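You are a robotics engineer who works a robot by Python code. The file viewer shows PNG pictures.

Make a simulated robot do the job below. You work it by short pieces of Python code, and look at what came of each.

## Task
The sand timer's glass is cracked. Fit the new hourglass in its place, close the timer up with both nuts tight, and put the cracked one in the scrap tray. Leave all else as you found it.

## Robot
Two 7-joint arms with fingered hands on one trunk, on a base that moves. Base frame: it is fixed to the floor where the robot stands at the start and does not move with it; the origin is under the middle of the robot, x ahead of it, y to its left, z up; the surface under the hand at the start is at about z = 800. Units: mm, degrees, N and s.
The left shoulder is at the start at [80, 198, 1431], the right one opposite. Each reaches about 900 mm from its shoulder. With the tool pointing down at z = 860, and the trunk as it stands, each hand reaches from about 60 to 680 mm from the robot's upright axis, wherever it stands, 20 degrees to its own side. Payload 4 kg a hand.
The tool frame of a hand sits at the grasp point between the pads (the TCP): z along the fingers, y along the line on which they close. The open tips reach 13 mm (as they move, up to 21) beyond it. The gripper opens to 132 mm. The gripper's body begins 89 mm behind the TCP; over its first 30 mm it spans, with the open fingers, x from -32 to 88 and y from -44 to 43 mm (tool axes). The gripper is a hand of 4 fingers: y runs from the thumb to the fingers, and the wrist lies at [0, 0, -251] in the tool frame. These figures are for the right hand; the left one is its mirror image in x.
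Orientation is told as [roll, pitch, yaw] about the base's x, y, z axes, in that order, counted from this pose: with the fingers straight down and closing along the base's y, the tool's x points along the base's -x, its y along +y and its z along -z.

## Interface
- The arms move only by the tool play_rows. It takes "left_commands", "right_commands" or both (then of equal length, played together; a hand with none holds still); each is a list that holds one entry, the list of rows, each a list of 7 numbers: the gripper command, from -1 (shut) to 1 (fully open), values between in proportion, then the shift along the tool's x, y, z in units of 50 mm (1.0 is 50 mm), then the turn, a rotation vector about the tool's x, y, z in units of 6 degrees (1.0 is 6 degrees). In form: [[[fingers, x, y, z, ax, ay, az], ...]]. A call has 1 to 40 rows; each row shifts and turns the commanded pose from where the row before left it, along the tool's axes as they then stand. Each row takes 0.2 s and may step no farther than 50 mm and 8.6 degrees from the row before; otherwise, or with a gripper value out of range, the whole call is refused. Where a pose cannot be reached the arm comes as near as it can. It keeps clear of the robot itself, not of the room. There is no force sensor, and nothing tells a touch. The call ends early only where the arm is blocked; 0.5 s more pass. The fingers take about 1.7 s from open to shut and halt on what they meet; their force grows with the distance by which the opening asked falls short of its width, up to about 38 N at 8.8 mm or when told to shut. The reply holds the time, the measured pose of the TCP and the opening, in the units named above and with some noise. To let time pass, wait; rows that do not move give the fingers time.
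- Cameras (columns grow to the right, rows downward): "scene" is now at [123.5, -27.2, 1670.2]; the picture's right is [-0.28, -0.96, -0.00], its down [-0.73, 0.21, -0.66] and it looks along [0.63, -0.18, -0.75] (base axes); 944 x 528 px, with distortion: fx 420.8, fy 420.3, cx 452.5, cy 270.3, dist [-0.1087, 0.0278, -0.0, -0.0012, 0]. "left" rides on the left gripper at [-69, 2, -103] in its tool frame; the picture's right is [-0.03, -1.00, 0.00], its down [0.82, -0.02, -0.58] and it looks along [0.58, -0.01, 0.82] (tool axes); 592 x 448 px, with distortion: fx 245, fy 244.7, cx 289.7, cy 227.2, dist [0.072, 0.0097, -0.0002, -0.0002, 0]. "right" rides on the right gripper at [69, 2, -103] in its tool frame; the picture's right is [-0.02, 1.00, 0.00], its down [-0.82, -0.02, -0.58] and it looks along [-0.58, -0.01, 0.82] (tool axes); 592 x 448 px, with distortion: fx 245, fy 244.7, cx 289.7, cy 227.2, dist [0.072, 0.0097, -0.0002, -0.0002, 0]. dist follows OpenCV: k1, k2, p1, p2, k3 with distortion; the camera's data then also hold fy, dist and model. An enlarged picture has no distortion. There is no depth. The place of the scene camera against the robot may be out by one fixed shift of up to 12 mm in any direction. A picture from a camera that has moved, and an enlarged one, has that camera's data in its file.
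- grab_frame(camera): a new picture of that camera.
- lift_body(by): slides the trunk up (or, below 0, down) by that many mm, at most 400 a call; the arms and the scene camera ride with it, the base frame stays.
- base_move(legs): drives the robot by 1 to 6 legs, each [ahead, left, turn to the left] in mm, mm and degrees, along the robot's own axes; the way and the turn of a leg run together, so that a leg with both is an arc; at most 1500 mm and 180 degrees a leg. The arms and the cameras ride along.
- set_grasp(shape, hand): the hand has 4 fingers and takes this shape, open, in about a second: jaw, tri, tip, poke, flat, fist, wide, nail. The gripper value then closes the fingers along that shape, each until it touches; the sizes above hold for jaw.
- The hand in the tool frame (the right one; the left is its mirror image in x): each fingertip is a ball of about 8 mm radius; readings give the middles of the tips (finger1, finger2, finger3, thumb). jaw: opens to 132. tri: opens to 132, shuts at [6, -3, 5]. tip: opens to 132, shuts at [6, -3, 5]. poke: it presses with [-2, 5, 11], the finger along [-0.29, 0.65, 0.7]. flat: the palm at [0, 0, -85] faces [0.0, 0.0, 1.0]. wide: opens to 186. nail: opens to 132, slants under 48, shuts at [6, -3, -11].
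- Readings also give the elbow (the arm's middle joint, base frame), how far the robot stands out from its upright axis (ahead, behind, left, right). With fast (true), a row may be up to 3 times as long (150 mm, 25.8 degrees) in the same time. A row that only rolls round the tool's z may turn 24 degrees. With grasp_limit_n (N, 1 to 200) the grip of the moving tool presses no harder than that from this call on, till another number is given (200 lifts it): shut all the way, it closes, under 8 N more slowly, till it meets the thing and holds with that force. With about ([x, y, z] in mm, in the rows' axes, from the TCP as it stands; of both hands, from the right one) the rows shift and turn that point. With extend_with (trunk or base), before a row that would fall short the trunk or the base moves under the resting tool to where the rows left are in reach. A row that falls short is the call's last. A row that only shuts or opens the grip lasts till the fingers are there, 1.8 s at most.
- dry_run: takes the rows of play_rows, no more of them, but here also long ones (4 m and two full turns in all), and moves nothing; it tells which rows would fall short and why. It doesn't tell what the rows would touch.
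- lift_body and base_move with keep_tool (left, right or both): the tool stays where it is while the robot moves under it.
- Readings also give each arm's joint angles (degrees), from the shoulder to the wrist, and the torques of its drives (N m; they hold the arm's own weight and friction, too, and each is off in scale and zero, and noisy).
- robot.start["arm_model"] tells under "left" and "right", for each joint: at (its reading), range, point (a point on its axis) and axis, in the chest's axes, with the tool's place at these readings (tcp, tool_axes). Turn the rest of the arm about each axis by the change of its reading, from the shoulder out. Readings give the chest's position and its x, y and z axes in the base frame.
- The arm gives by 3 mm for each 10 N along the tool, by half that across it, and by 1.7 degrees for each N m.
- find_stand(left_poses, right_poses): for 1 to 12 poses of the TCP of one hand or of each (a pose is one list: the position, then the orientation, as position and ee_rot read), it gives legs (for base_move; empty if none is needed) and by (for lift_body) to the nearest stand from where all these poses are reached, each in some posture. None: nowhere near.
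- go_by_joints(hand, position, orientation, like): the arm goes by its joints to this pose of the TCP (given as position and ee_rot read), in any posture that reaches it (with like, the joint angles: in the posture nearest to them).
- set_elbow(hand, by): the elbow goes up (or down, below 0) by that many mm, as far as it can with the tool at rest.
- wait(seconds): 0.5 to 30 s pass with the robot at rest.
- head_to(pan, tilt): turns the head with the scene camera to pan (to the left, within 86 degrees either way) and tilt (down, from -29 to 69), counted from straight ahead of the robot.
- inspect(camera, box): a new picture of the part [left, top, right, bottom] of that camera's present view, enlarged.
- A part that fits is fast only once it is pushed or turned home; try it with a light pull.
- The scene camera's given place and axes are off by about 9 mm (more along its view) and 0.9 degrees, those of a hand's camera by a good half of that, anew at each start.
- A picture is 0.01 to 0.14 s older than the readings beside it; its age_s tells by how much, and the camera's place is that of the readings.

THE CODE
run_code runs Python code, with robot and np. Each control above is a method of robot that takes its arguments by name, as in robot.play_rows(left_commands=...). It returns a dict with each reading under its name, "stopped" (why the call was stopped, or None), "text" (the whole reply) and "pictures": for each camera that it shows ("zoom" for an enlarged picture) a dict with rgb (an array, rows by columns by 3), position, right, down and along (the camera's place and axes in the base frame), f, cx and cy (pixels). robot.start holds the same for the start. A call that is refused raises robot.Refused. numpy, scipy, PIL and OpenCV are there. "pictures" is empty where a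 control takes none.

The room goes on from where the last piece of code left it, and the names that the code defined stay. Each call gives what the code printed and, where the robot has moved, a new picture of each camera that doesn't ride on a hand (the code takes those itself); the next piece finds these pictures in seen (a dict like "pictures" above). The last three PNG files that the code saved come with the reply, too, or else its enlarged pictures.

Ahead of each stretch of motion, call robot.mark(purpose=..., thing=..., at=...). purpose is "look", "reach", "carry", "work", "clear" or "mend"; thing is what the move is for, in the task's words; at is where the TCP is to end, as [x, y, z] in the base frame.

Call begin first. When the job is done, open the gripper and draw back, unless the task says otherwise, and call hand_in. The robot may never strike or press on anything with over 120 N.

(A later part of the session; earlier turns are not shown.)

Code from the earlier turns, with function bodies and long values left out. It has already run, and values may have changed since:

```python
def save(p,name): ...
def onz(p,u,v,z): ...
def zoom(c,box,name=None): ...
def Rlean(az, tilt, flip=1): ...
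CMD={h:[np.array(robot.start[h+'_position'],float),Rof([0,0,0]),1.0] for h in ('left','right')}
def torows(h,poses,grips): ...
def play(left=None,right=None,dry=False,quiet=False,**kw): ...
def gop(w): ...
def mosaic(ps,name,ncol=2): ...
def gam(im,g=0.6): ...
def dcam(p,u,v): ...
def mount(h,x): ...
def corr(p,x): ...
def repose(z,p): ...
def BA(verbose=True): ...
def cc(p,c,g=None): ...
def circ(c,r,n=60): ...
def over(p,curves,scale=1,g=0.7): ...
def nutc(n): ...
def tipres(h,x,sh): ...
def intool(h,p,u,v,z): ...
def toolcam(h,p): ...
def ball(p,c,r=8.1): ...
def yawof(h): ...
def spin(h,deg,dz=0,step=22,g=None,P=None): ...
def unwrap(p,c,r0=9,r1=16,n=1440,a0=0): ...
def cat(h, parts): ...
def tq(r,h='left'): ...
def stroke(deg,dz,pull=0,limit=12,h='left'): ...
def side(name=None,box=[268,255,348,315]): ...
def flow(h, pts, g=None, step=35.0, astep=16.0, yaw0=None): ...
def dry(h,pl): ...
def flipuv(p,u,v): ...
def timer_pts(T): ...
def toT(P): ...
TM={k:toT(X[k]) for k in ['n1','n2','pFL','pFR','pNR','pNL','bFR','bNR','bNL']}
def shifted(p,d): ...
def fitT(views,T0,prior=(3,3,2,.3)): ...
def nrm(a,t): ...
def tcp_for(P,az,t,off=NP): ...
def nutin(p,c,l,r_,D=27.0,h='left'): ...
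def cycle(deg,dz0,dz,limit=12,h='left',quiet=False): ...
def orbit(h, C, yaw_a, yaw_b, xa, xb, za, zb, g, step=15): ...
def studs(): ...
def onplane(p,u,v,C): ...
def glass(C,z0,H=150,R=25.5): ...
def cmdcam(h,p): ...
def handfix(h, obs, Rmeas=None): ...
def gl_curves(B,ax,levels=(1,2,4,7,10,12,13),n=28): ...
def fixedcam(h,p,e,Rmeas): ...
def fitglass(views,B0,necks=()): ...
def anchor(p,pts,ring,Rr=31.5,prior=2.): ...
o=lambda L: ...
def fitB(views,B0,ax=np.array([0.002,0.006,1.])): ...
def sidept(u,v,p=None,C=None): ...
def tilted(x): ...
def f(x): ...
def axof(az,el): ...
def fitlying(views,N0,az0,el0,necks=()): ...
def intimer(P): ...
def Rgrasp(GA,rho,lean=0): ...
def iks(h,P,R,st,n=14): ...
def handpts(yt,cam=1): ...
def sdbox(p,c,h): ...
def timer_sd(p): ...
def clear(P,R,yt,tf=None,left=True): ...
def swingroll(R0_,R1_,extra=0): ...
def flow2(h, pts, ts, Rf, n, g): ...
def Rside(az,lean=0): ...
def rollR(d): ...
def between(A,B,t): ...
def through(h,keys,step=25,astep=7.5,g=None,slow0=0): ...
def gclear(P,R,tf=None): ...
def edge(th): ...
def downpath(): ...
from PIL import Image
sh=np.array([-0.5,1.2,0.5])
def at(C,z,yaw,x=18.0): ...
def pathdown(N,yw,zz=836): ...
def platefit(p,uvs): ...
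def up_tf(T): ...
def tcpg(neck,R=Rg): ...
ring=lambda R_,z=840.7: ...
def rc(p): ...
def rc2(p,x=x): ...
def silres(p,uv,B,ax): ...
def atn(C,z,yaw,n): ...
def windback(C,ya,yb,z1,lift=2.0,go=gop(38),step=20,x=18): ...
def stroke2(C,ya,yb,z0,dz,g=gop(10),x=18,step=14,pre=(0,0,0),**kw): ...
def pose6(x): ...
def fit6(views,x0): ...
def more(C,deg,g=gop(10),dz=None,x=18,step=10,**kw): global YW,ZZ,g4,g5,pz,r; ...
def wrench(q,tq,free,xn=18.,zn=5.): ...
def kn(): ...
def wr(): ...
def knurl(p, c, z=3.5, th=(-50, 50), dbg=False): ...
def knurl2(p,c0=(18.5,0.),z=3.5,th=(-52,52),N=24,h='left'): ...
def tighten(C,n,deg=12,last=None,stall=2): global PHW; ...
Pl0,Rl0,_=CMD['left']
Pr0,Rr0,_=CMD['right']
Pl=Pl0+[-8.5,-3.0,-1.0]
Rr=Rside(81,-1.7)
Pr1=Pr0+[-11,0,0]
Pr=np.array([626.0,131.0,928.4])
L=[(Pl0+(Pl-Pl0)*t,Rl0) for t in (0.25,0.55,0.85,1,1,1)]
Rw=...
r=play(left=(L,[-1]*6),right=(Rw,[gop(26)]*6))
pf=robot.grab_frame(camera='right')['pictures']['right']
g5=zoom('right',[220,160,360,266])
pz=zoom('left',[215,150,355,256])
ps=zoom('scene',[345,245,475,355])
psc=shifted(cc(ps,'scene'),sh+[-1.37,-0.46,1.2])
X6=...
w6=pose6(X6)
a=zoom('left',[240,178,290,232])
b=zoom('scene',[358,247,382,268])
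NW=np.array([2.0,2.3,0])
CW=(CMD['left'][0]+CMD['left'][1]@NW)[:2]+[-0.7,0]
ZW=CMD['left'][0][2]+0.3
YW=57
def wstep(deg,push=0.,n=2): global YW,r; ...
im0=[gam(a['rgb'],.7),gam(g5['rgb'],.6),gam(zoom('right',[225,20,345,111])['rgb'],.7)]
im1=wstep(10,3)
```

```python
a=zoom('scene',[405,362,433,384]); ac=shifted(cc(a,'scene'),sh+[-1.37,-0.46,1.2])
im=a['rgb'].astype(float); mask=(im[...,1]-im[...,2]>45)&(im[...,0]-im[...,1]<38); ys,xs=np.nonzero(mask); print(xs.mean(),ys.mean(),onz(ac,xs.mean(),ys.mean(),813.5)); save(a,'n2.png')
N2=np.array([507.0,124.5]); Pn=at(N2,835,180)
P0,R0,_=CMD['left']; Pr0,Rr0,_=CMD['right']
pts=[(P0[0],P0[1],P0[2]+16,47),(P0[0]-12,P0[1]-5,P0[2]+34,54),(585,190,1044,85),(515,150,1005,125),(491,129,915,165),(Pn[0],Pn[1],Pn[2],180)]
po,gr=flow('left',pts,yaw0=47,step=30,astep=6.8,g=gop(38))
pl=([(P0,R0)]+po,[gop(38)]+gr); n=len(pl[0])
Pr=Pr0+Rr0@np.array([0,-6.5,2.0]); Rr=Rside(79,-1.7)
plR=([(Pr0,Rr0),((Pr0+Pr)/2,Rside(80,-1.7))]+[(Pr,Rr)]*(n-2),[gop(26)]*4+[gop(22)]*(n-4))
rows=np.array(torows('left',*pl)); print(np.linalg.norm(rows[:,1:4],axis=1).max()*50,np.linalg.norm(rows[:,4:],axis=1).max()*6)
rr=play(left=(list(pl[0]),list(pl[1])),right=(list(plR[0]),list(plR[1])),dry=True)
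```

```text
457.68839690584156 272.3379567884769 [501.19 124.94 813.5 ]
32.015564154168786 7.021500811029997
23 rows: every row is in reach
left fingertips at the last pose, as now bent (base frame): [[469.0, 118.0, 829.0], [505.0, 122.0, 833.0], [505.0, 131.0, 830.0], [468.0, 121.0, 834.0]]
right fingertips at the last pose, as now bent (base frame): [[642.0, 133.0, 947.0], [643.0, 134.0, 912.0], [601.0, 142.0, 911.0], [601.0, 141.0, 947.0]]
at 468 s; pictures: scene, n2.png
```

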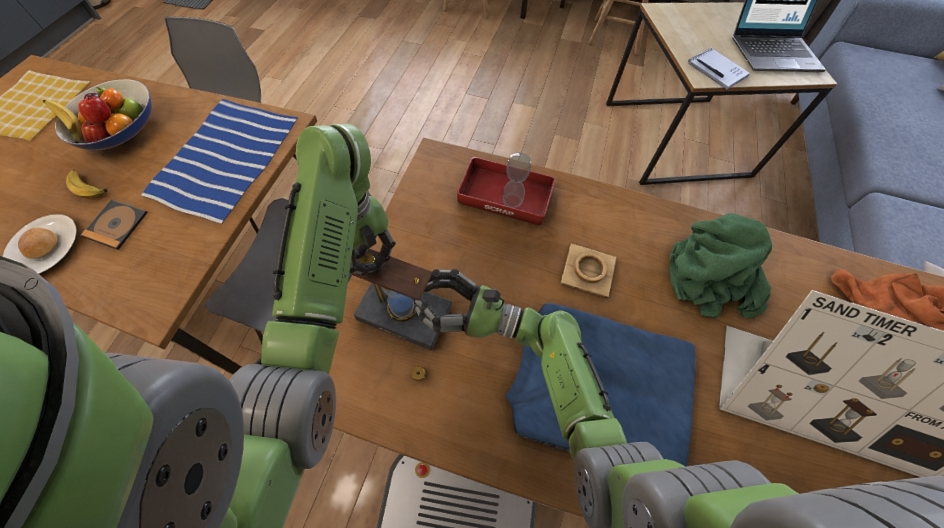

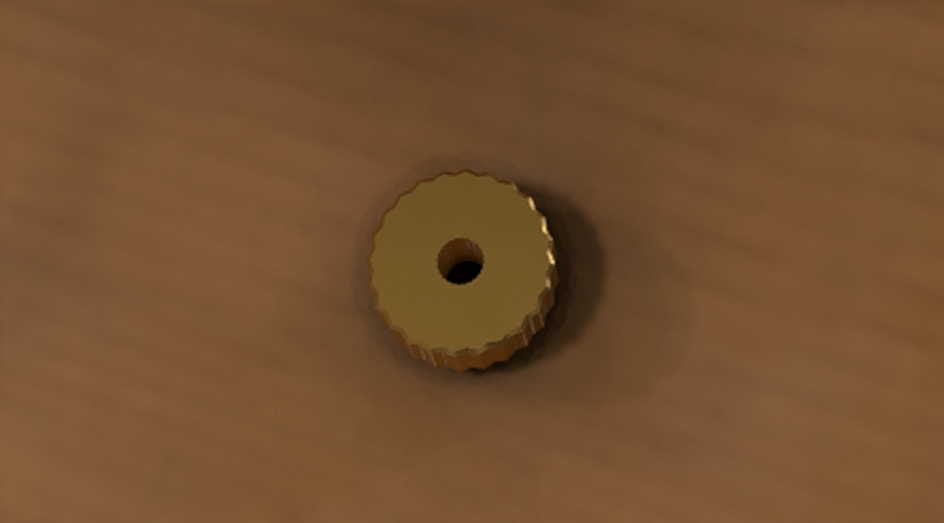

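```python
print(onz(ac,460,261,813.5))
N2=np.array([505.3,124.3]); Pn=at(N2,835,180)
pts[-1]=(Pn[0],Pn[1],Pn[2],180)
po,gr=flow('left',pts,yaw0=47,step=30,astep=6.8,g=gop(38))
pl=([(P0,R0)]+po,[gop(38)]+gr); n=len(pl[0])
plR=([(Pr0,Rr0),((Pr0+Pr)/2,Rside(80,-1.7))]+[(Pr,Rr)]*(n-2),[gop(26)]*4+[gop(22)]*(n-4))
robot.mark(purpose='reach',thing='right nut',at=[float(a_) for a_ in at(N2,817,180)])
r=play(left=pl,right=plR)
pz=zoom('left',[190,130,390,281]); g5=zoom('right',[220,160,360,266]); g4=zoom('right',[240,20,340,96]); ps=zoom('scene',[345,240,475,350]); psc=shifted(cc(ps,'scene'),sh+[-1.37,-0.46,1.2])
mosaic([gam(pz['rgb'],.7),gam(g5['rgb'],.6),gam(g4['rgb'],.7)],'m.png',ncol=3); Image.fromarray(gam(ps['rgb'],.7)).save('s.png')
```

```text
[502.87 124.96 813.5 ]
t 473.3 stopped None
left [485.7, 125.5, 835.8] [-0.3, -0.5, -179.6] open 38.1 | cmd [487.3 124.3 835. ] [  0.   0. 180.]
   q [-19.8, -28.3, 14.0, 107.3, 141.9, 114.6, 72.4] tq [0.44, 0.86, 6.1, 6.71, 0.13, -0.04, 0.1]
   tips [[-17.5, 27.9, 5.2], [18.2, 26.9, 5.5], [18.4, -25.9, 4.4], [-18.2, -26.8, 4.8]]
right [621.8, 132.3, 928.7] [-179.1, 88.4, 79.6] open 21.6 | cmd [622.86 133.52 928.46] [-180.    88.3   79. ]
   q [-16.0, 5.3, -7.5, 66.3, 126.4, -78.7, -7.0] tq [-0.18, 7.99, 7.01, 5.59, 0.93, -0.27, -0.08]
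   tips [[17.8, 18.7, 5.1], [-17.7, 19.6, 5.1], [-16.9, -18.7, 5.5], [18.0, -18.7, 5.9]]
at 473 s; pictures: scene, m.png, s.png
```

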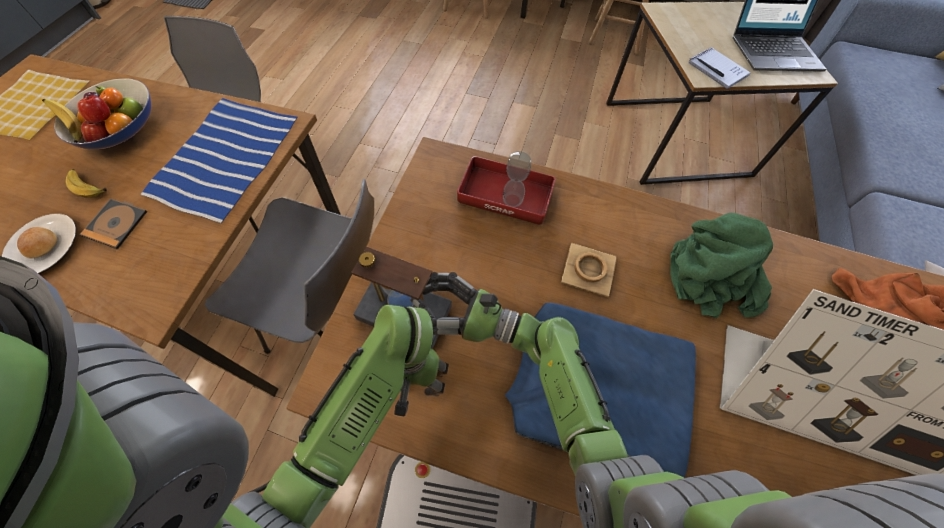

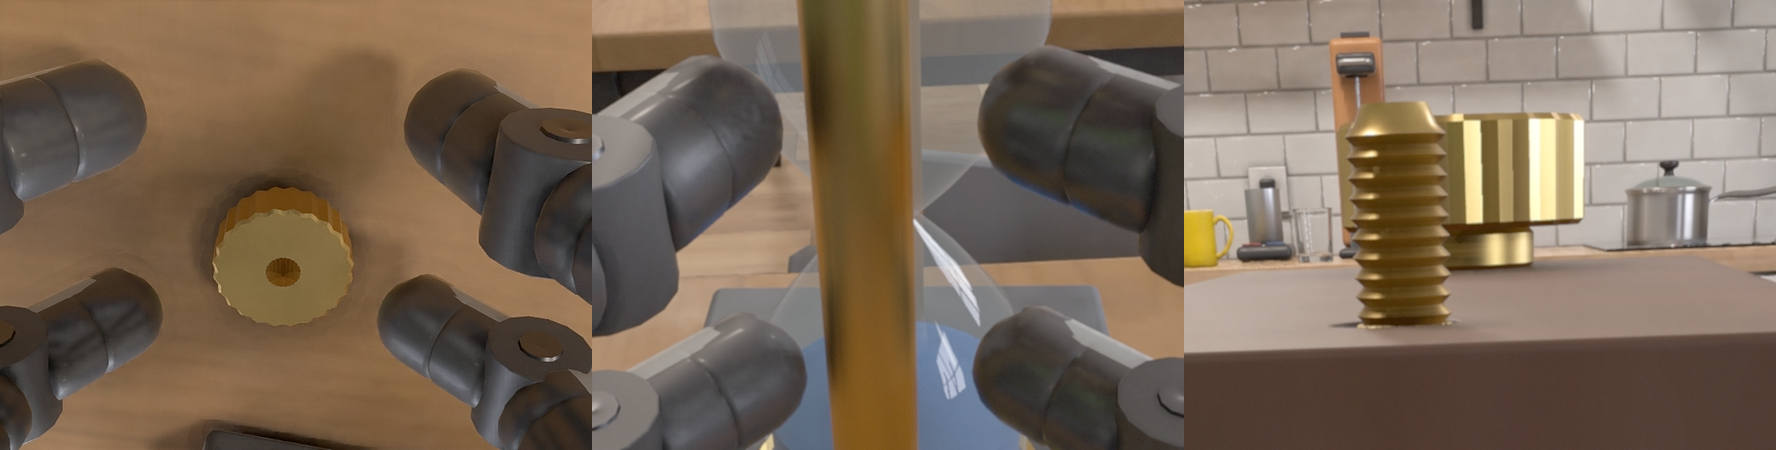

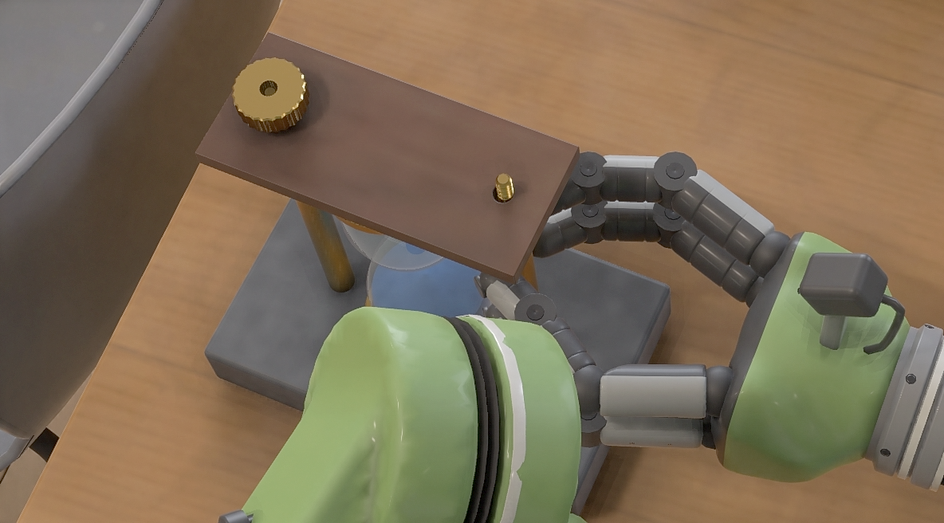

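```python
X6=fit6([(psc,{'pFR':(579,148),'pNR':(515,272),'pNL':(196,152),'pFL':(268,33),'t2':(503.5,179),'bFR':(669,288),'bNL':(205,352),'f1':(341,281),'n1':(269,88)},1.0)],[628,183,-12,0.01,0.01,0])
w6=pose6(X6); print(w6(TM['t1']),w6(TM['t2']))
n_=nutin(pz,(283.5,272),(214,266),(354,275)); print(n_)
P=CMD['left'][0]+CMD['left'][1]@np.array([n_[0]-18.6,(n_[1]-1.0)*0.8,n_[2]-3.3]); print(P)
r=play(left=[dict(P=P+[0,0,8],n=1),dict(P=P+[0,0,2],n=1),dict(P=P,n=1)])
pz=zoom('left',[190,130,390,281]); Image.fromarray(gam(pz['rgb'],.7)).save('l.png')
```

```text
pose [628.85 184.34 -12.73   0.15  -0.09   0.27] shifts [ 0.  -0.   0.4] rms 0.8907470040594774
[ 640.    231.24 1001.89] [ 618.89  137.8  1002.04]
[19.16 -1.63 21.29]
[487.86 126.4  817.01]
t 474.2 stopped None
left [485.4, 126.2, 817.9] [-0.3, -0.4, -179.7] open 38.1 | cmd [487.86 126.4  817.01] [  0.   0. 180.]
   q [-19.1, -27.3, 12.2, 105.2, 144.1, 110.3, 73.8] tq [0.09, 1.15, 5.95, 6.47, 0.12, -0.06, 0.19]
   tips [[-17.5, 27.9, 5.2], [18.2, 26.9, 5.5], [18.4, -25.9, 4.4], [-18.2, -26.8, 4.8]]
at 474 s; pictures: scene, l.png
```

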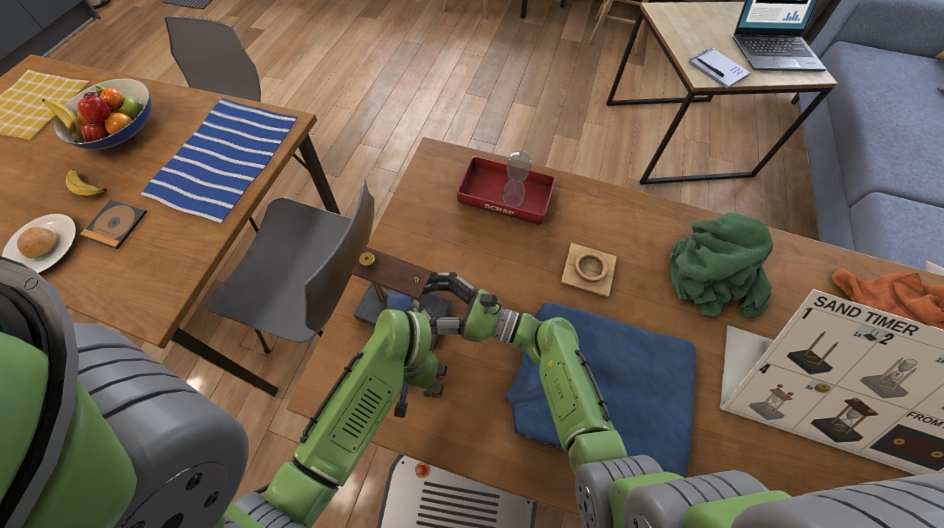

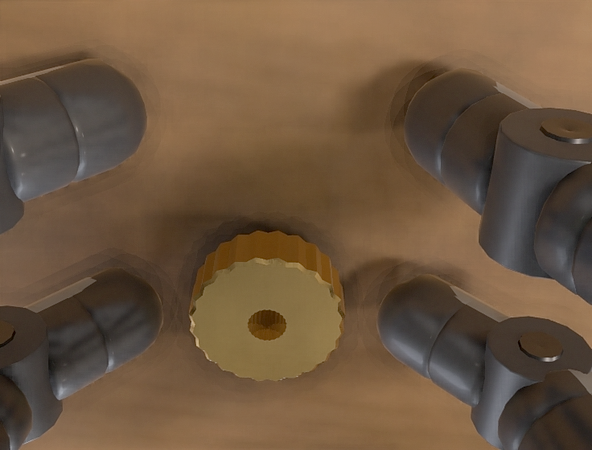

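```python
print(nutin(pz,(267,325),(189,317),(345,328)))
P=CMD['left'][0]+CMD['left'][1]@np.array([0,0.6,1.3])
r=play(left=[dict(P=P,n=1),dict(g=gop(10),n=1),dict(P=P+[0,0,5],n=1),dict(P=P+[0,0,13],n=1)],grasp_limit_n=14)
pz=zoom('left',[190,130,390,281]); Image.fromarray(gam(pz['rgb'],.7)).save('l.png')
```

```text
[18.69  1.03  4.11]
t 480.3 stopped None
left [487.1, 125.8, 829.5] [-0.3, -0.4, -179.7] open 18.6 | cmd [487.86 125.8  828.71] [  0.   0. 180.]
   q [-19.2, -28.1, 13.5, 106.6, 142.8, 113.0, 72.5] tq [-0.12, 0.72, 6.09, 7.24, -0.11, 0.07, 0.12]
   tips [[-18.1, 3.1, 0.3], [18.2, 19.3, 5.2], [17.6, -17.9, 5.2], [-18.1, -8.8, 1.8]]
at 481 s; pictures: scene, l.png
```

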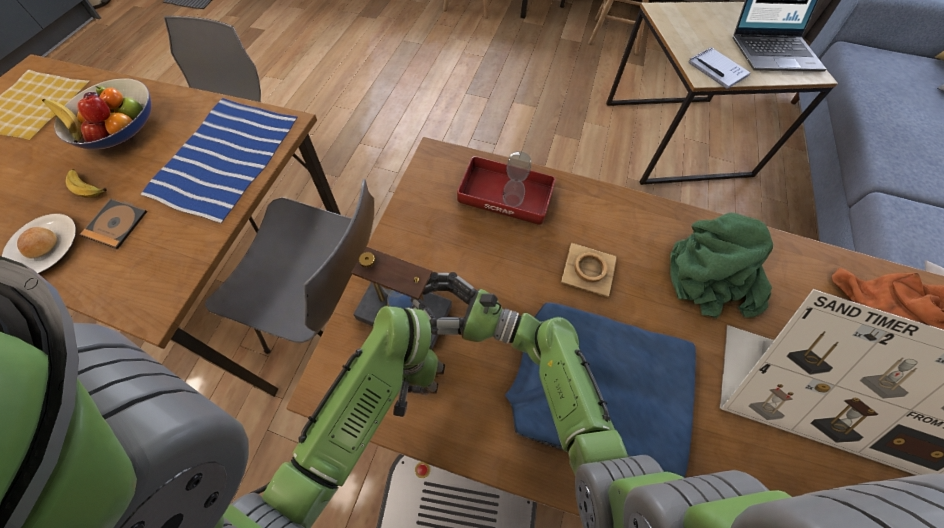

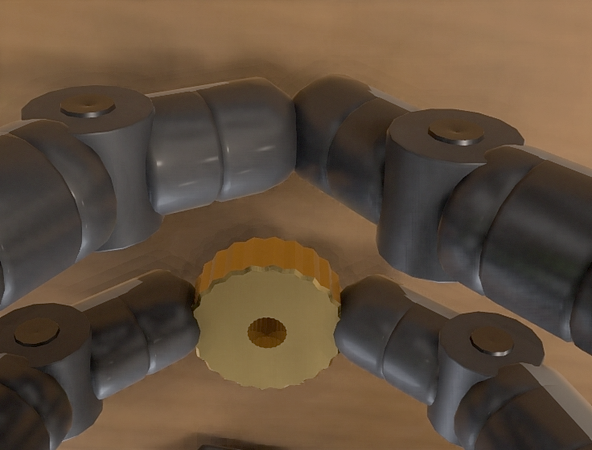

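```python
NH=nutin(pz,(267,332),(189,325),(346,335)); print(NH)
C2=np.array([620.6,137.7])
Pe=atn(C2,1024.5,298,NH); P0=CMD['left'][0]
pts=[(490,127,890,192),(505,130,995,228),(552,128,1044,262),(608,123,1044,290),(Pe[0],Pe[1],Pe[2],298)]
pl=flow('left',pts,yaw0=180,step=30,astep=7)
rows=np.array(torows('left',*pl)); print(len(rows),np.linalg.norm(rows[:,1:4],axis=1).max()*50,np.linalg.norm(rows[:,4:],axis=1).max()*6)
po,gr=orbit('left',C2,298,-14,19,19,1011,1010,gop(10),step=18)
ok=dry('left',(pl[0]+po,pl[1]+gr))
if ok:
    robot.mark(purpose='carry',thing='right nut',at=[float(a) for a in Pe+[0,0,-12]])
    r=play(left=pl)
    pz=zoom('left',[215,155,355,261]); g4=zoom('right',[225,0,335,83]); pq=zoom('left',[262,190,302,220])
    mosaic([gam(pz['rgb'],.6),gam(g4['rgb'],.7),gam(pq['rgb'],.6)],'m.png',ncol=3)
```

```text
[19.17  0.99  2.77]
19 29.308350416578875 6.894589207732724
37 every row is in reach
t 487.0 stopped None
left [626.7, 119.8, 1025.6] [-0.2, 0.2, -61.7] open 18.6 | cmd [ 628.73  120.31 1024.5 ] [  0.   0. -62.]
   q [-12.6, -25.0, 65.7, 76.0, 109.4, 160.0, 150.5] tq [-0.29, 7.51, 11.59, 6.51, -0.01, 0.07, 0.11]
   tips [[-18.1, 3.1, 0.3], [18.2, 19.3, 5.2], [17.6, -17.9, 5.2], [-18.1, -8.8, 1.8]]
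at 488 s; pictures: scene, m.png
```

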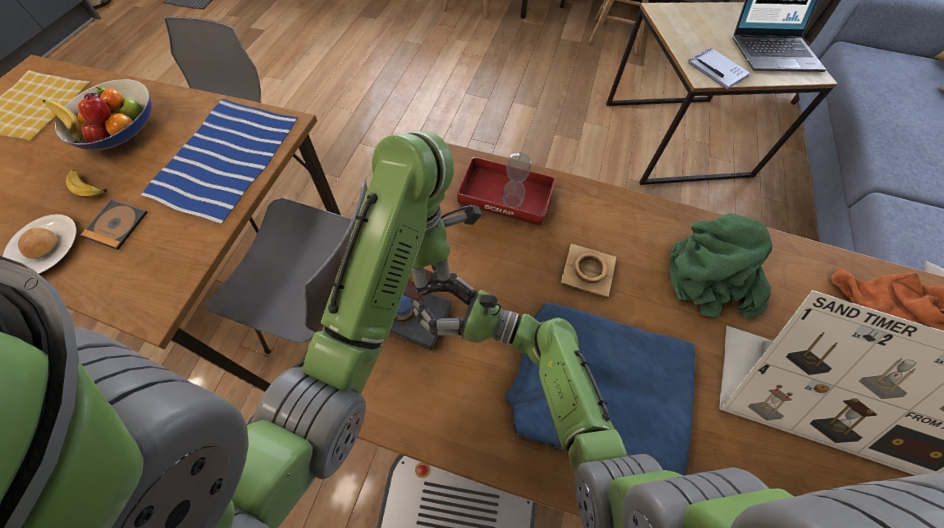

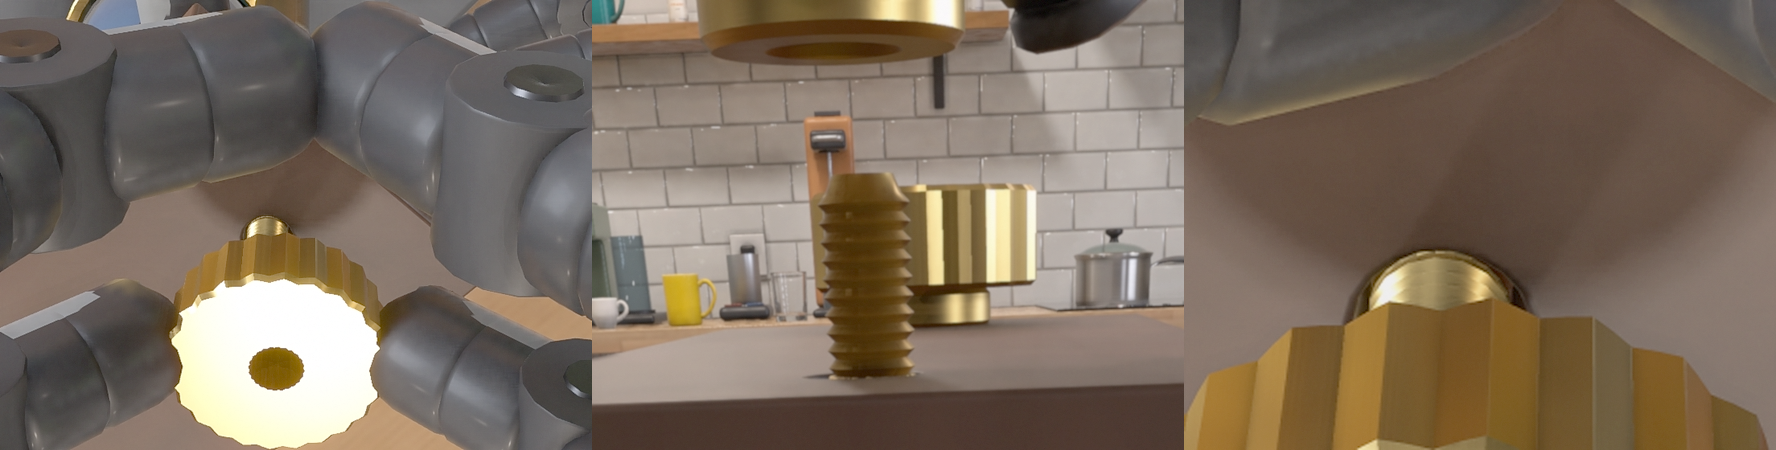

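```python
e=intool('left',pq,256,255,35.2); yy=intool('left',pq,256,290,34)[1]
nh=intool('left',pz,276,368.5,2.8); print(e,nh)
d=np.array([e[0]+3-nh[0],yy-nh[1],0]); print('offset',d, CMD['left'][1]@d)
```

```text
[17.74  2.63 35.2 ] [19.35  0.95  2.8 ]
offset [1.4  1.64 0.  ] [0.79 2.   0.  ]
at 488 s; pictures: none, as the robot has not moved
```

```python
P=CMD['left'][0]+[1.3,0.9,0]; R=CMD['left'][1]
r=play(left=([(P+[0,0,-dz],R) for dz in (2.5,5.0)],[gop(10)]*2))
pz=zoom('left',[215,155,355,261]); g4=zoom('right',[225,0,335,83]); pq=zoom('left',[262,190,302,220])
mosaic([gam(pz['rgb'],.6),gam(g4['rgb'],.7),gam(pq['rgb'],.6)],'m.png',ncol=3)
```

```text
t 490.5 stopped None
left [627.9, 120.3, 1019.2] [-0.1, 0.2, -61.7] open 18.6 | cmd [ 630.03  121.21 1019.5 ] [  0.   0. -62.]
   q [-12.4, -23.8, 63.3, 77.0, 110.4, 158.8, 151.2] tq [0.02, 7.39, 11.22, 5.99, -0.03, 0.14, 0.07]
   tips [[-18.1, 3.1, 0.3], [18.2, 19.3, 5.2], [17.6, -17.9, 5.2], [-18.1, -8.8, 1.8]]
at 491 s; pictures: scene, m.png
```

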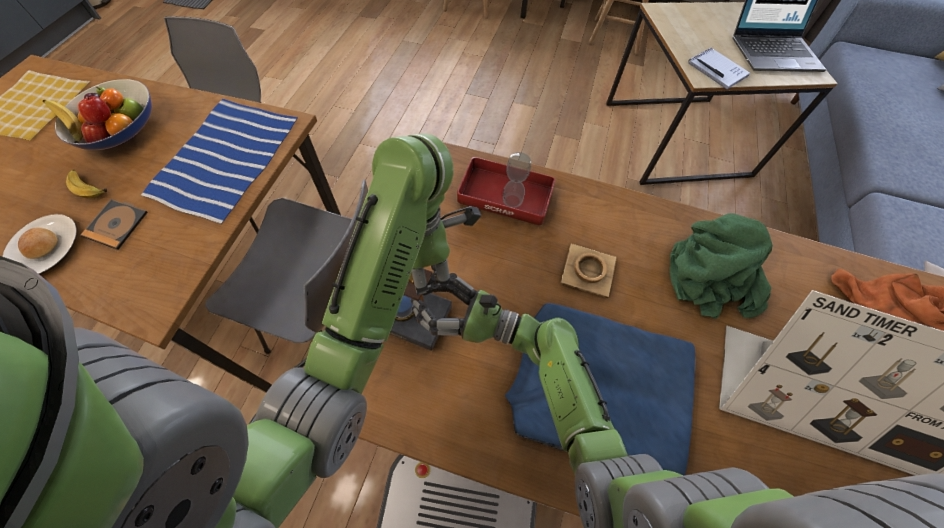

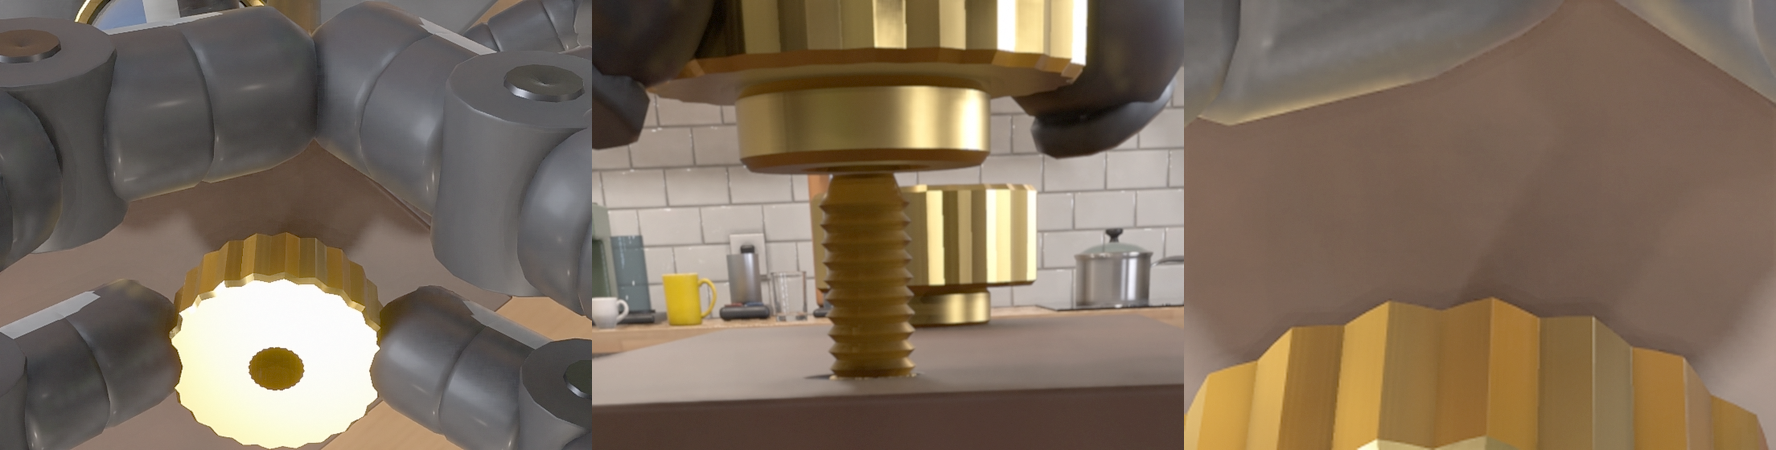

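```python
P=CMD['left'][0].copy()
r=play(left=([(P+[0,0,-dz],R) for dz in (1.5,3,4.5)],[gop(10)]*3))
pz=zoom('left',[215,175,355,281]); g4=zoom('right',[225,0,335,83])
mosaic([gam(pz['rgb'],.6),gam(g4['rgb'],.7)],'m.png')
```

```text
t 494.0 stopped None
left [628.7, 121.3, 1014.7] [-0.1, 0.2, -61.7] open 18.6 | cmd [ 630.03  121.21 1015.  ] [  0.   0. -62.]
   q [-12.3, -23.2, 61.8, 77.6, 111.1, 158.1, 151.8] tq [-0.06, 6.8, 10.95, 6.67, 0.06, -0.15, 0.21]
   tips [[-18.1, 3.1, 0.3], [18.2, 19.3, 5.2], [17.6, -17.9, 5.2], [-18.1, -8.8, 1.8]]
at 495 s; pictures: scene, m.png
```

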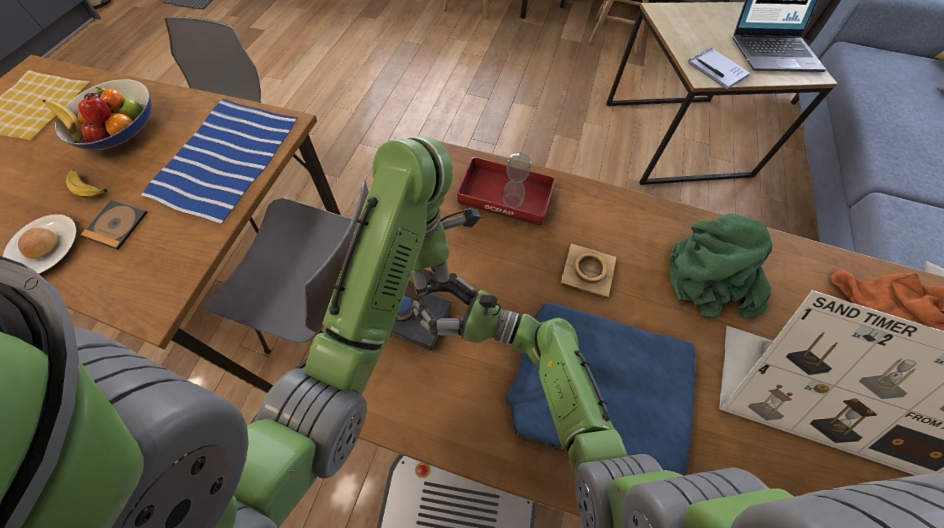

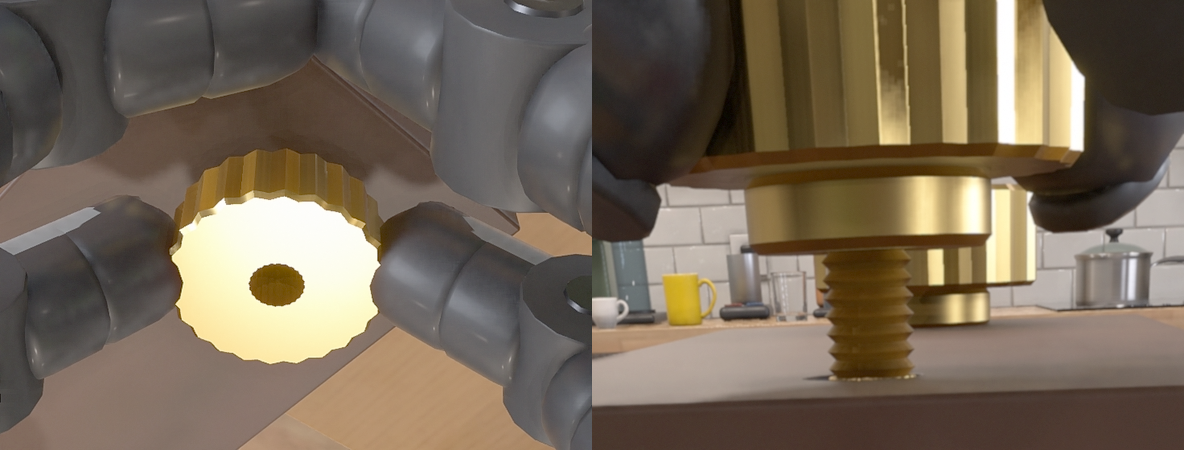

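```python
P=CMD['left'][0].copy(); R=CMD['left'][1]
NH=np.array([19.2,0.9,0]); C2=(P+R@NH)[:2]; print(C2)
n=23; po=[]
for i in range(1,n+1):
    t=i/n; yw=298-312*t; po.append((atn(C2,P[2]-3.6-0.9*t,yw,NH),Rlean(yw,0)))
pl=([(P+[0,0,-2],R),(P+[0,0,-3.2],R),(P+[0,0,-3.6],R)]+po,[gop(10)]*(3+n))
robot.mark(purpose='work',thing='right nut',at=[float(a) for a in po[-1][0]])
r=play(left=pl,fast=True)
pz=zoom('left',[190,130,390,281]); g4=zoom('right',[225,0,335,83]); g5=zoom('right',[220,160,360,266])
mosaic([gam(pz['rgb'],.6),gam(g4['rgb'],.7),gam(g5['rgb'],.6)],'m.png',ncol=3)
```

```text
[621.81 138.59]
t 500.4 stopped None
left [638.2, 132.7, 1011.2] [0.4, 0.1, -13.8] open 19.1 | cmd [ 640.22  133.07 1010.5 ] [  0.   0. -14.]
   q [-10.4, -34.1, 85.4, 55.0, 129.4, 134.8, -143.7] tq [0.78, 6.96, 13.14, 6.73, -0.72, -0.41, 0.05]
   tips [[-18.1, 3.1, 0.3], [17.4, 19.6, 3.8], [17.6, -17.9, 5.2], [-18.1, -8.8, 1.8]]
at 501 s; pictures: scene, m.png
```

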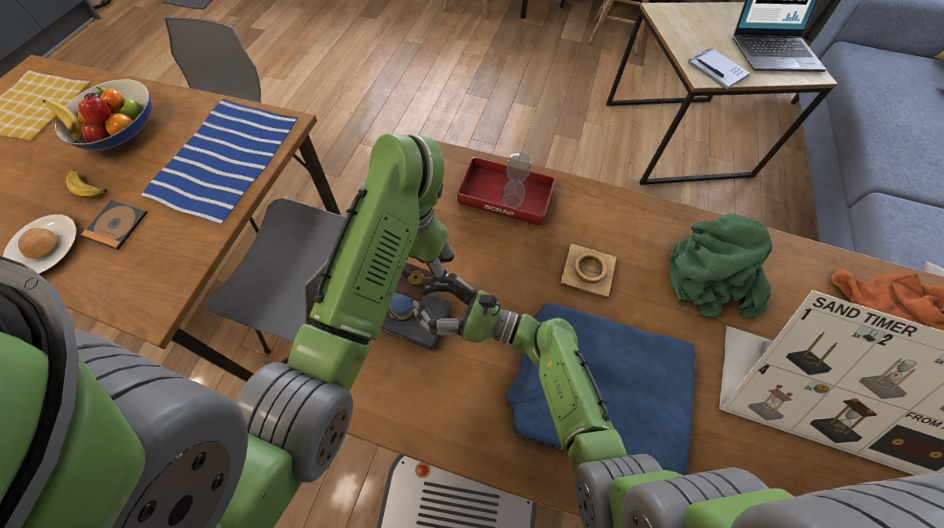

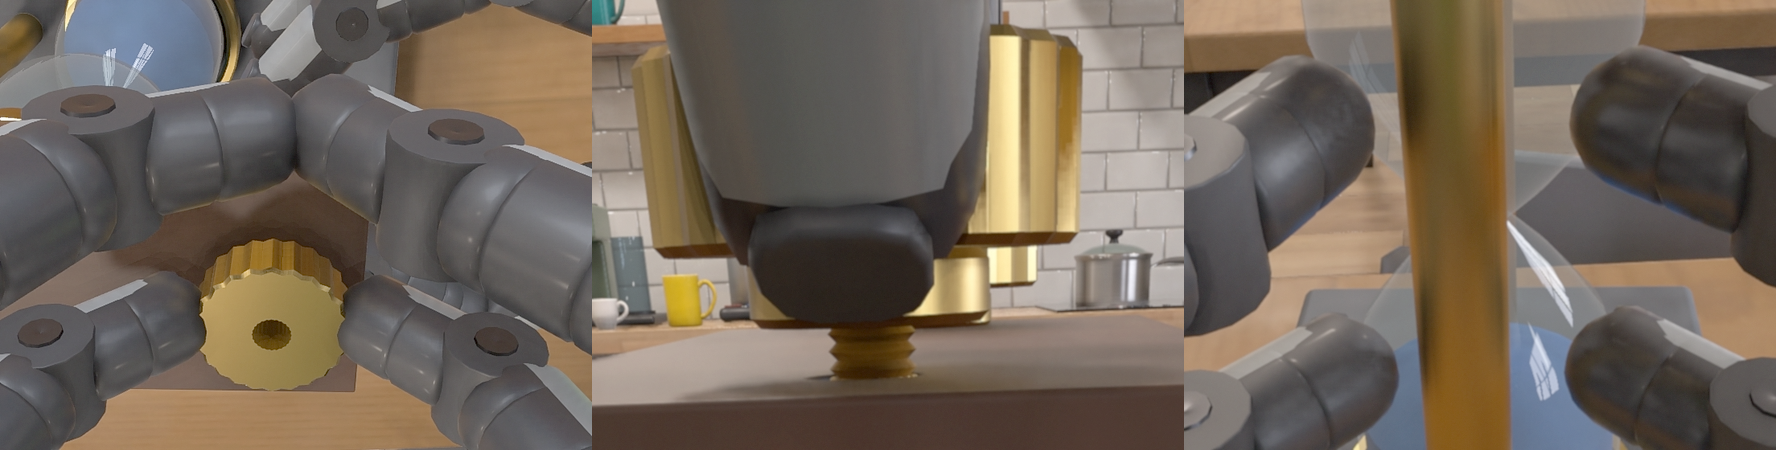

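```python
print(nutin(pz,(272,333),(194,325),(350,336)))
C2=C2+[0,-0.3]
def look():
    global pz,g4,g5
    pz=zoom('left',[190,130,390,281]); g4=zoom('right',[225,0,335,83]); g5=zoom('right',[220,160,360,266])
    return [gam(pz['rgb'],.6),gam(g4['rgb'],.7),gam(g5['rgb'],.6)]
r=play(left=windback(C2+[0.6,-0.4],-14,298,1011.0,lift=2.5),fast=True)
mosaic(look(),'m.png',ncol=3)
```

```text
[19.76  0.14  3.27]
t 507.6 stopped None
left [628.9, 120.4, 1010.5] [-0.2, 0.3, -61.6] open 37.1 | cmd [ 630.86  121.99 1011.  ] [  0.   0. -62.]
   q [-12.4, -23.1, 61.0, 77.4, 113.2, 155.6, 154.2] tq [0.47, 6.87, 11.35, 6.87, -0.04, 0.11, 0.11]
   tips [[-18.0, 27.3, 4.7], [17.9, 27.5, 4.8], [18.1, -27.0, 5.3], [-17.4, -26.6, 4.8]]
at 508 s; pictures: scene, m.png
```

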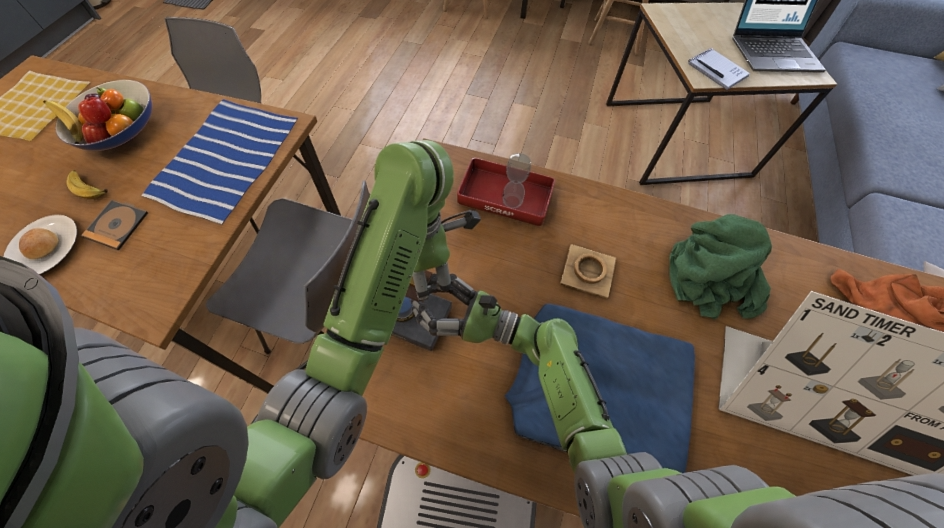

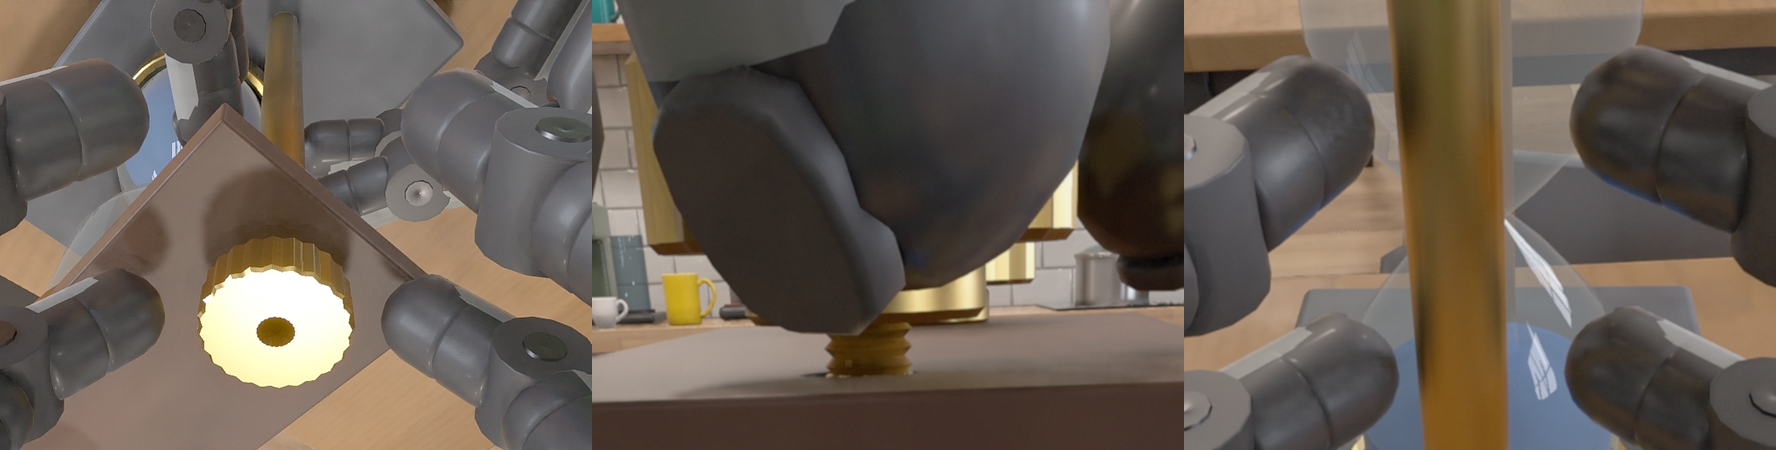

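```python
print(nutin(pz,(276,331),(197,323),(355,334)))
r=stroke2(C2,298,-14,1011.3,-1.2,x=18.3)
ims=look()
r=play(left=windback(C2+[0.3,0],-14,298,1010.6,lift=2.5),fast=True)
mosaic(ims+look(),'m.png',ncol=3)
```

```text
[18.44 -0.56  2.19]
t 517.8 stopped None
left [637.7, 134.2, 1010.7] [0.4, 0.2, -13.8] open 16.0 | cmd [ 639.56  133.86 1010.1 ] [  0.   0. -14.]
   q [-10.3, -35.4, 88.6, 52.2, 130.1, 133.7, -142.9] tq [0.46, 5.25, 11.52, 5.78, -0.63, -0.42, 0.11]
   tips [[-17.7, 3.4, 0.1], [17.7, 18.2, 5.3], [18.3, -19.0, 5.6], [-17.7, -6.9, 2.0]]
t 522.3 stopped None
left [629.6, 121.8, 1008.3] [0.1, 0.3, -61.5] open 38.3 | cmd [ 630.56  122.39 1010.6 ] [  0.   0. -62.]
   q [-12.5, -22.6, 59.5, 78.7, 113.0, 155.6, 154.3] tq [0.33, 6.86, 11.1, 6.71, 0.18, -0.08, 0.18]
   tips [[-18.8, 27.3, 6.1], [18.0, 27.2, 5.3], [17.7, -27.3, 6.2], [-17.9, -27.3, 4.2]]
at 522 s; pictures: scene, m.png
```

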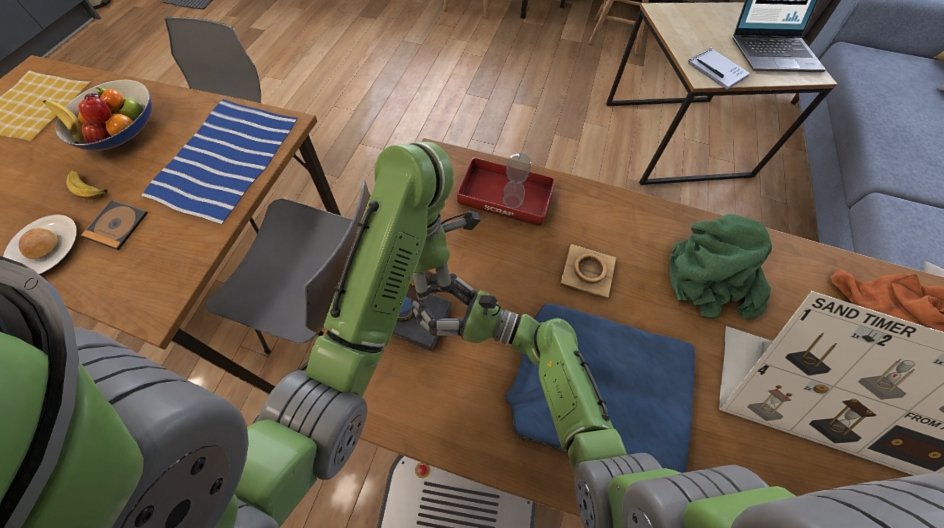

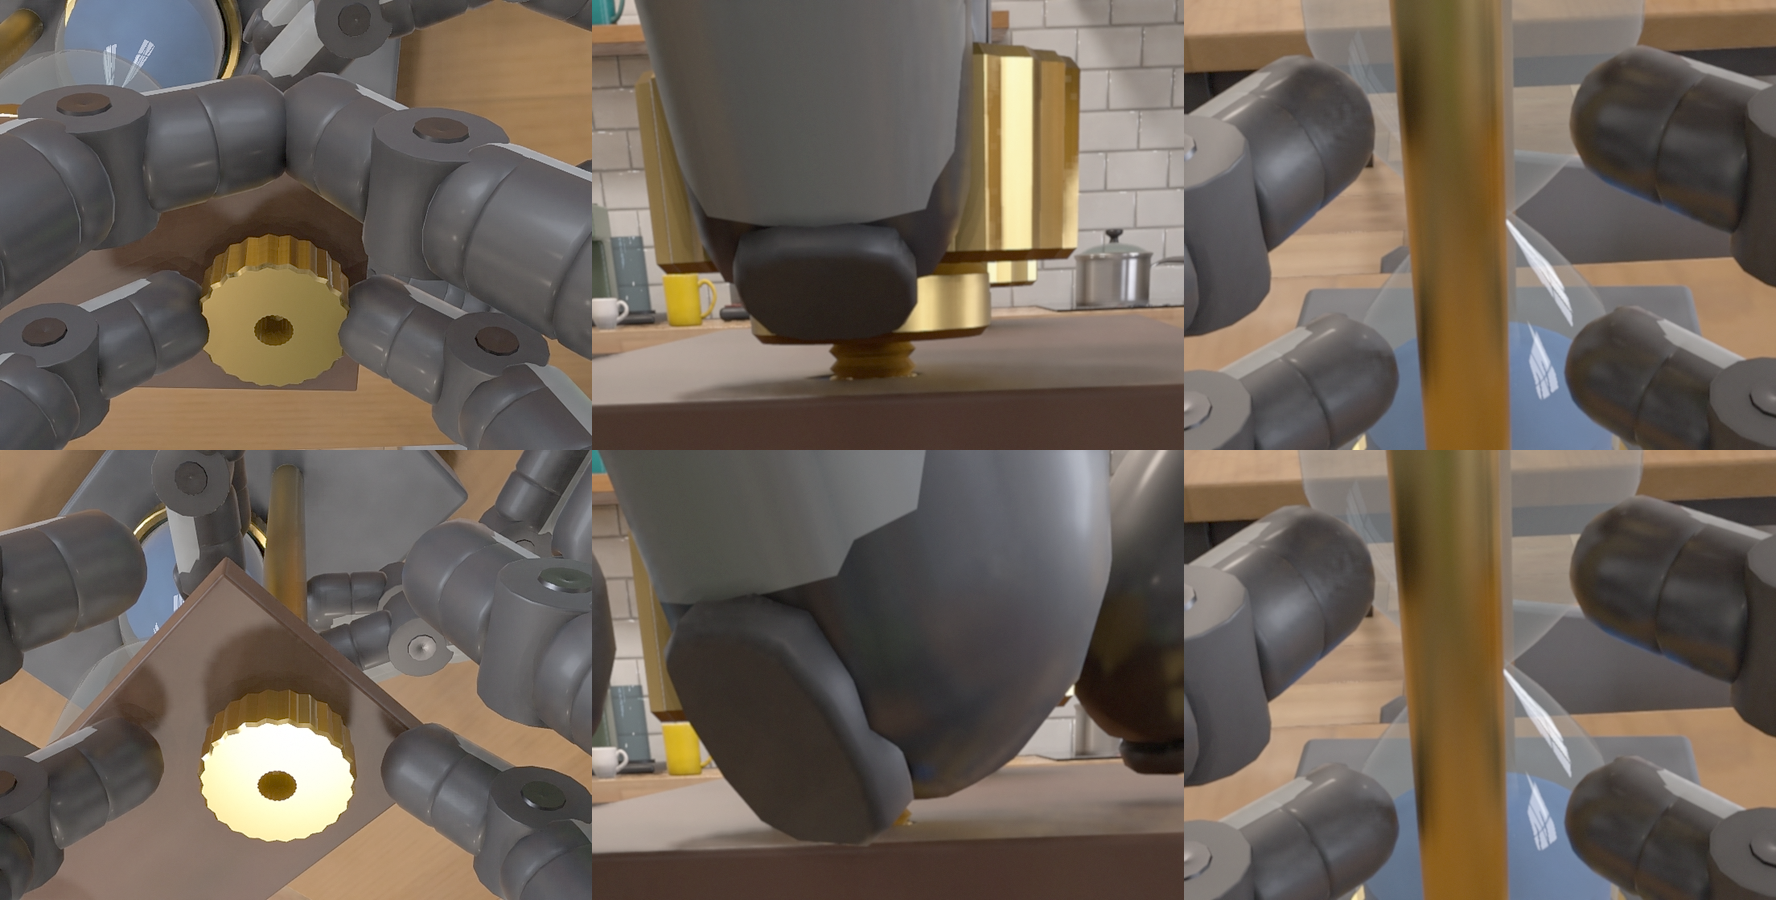

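```python
print(nutin(pz,(277.5,335),(198,327),(357,338)), r['chest position'])
r=stroke2(C2,298,-14,1011.9,-1.1,x=18.3)
ims=look(); print(r['chest position'])
r=play(left=windback(C2+[0.3,0],-14,298,1011.4,lift=2.5),fast=True); print(r['chest position'])
mosaic(ims+look(),'m.png',ncol=3)
```

```text
[18.49 -0.84  1.17] [202.8, 0.2, 1430.2]
t 532.5 stopped None
left [638.7, 133.8, 1010.2] [0.2, 0.1, -14.1] open 19.4 | cmd [ 639.56  133.86 1010.8 ] [  0.   0. -14.]
   q [-10.3, -35.2, 87.3, 53.4, 130.3, 133.7, -143.3] tq [0.27, 8.7, 14.88, 8.1, -0.36, -0.42, 0.07]
   tips [[-17.5, 3.6, -1.0], [18.6, 17.9, 3.3], [17.6, -19.1, 4.9], [-18.6, -8.3, 1.1]]
[202.4, -1.3, 1426.5]
t 537.7 stopped None
left [629.0, 122.7, 1012.7] [-0.1, 0.6, -61.5] open 38.4 | cmd [ 630.56  122.39 1011.4 ] [  0.   0. -62.]
   q [-12.3, -22.4, 59.4, 79.2, 110.8, 158.1, 151.8] tq [-0.62, 6.09, 11.2, 6.37, 0.05, -0.09, 0.19]
   tips [[-18.1, 27.2, 5.2], [17.5, 27.2, 5.9], [17.9, -27.8, 4.9], [-18.6, -27.8, 5.1]]
[202.1, -0.8, 1430.9]
at 538 s; pictures: scene, m.png
```

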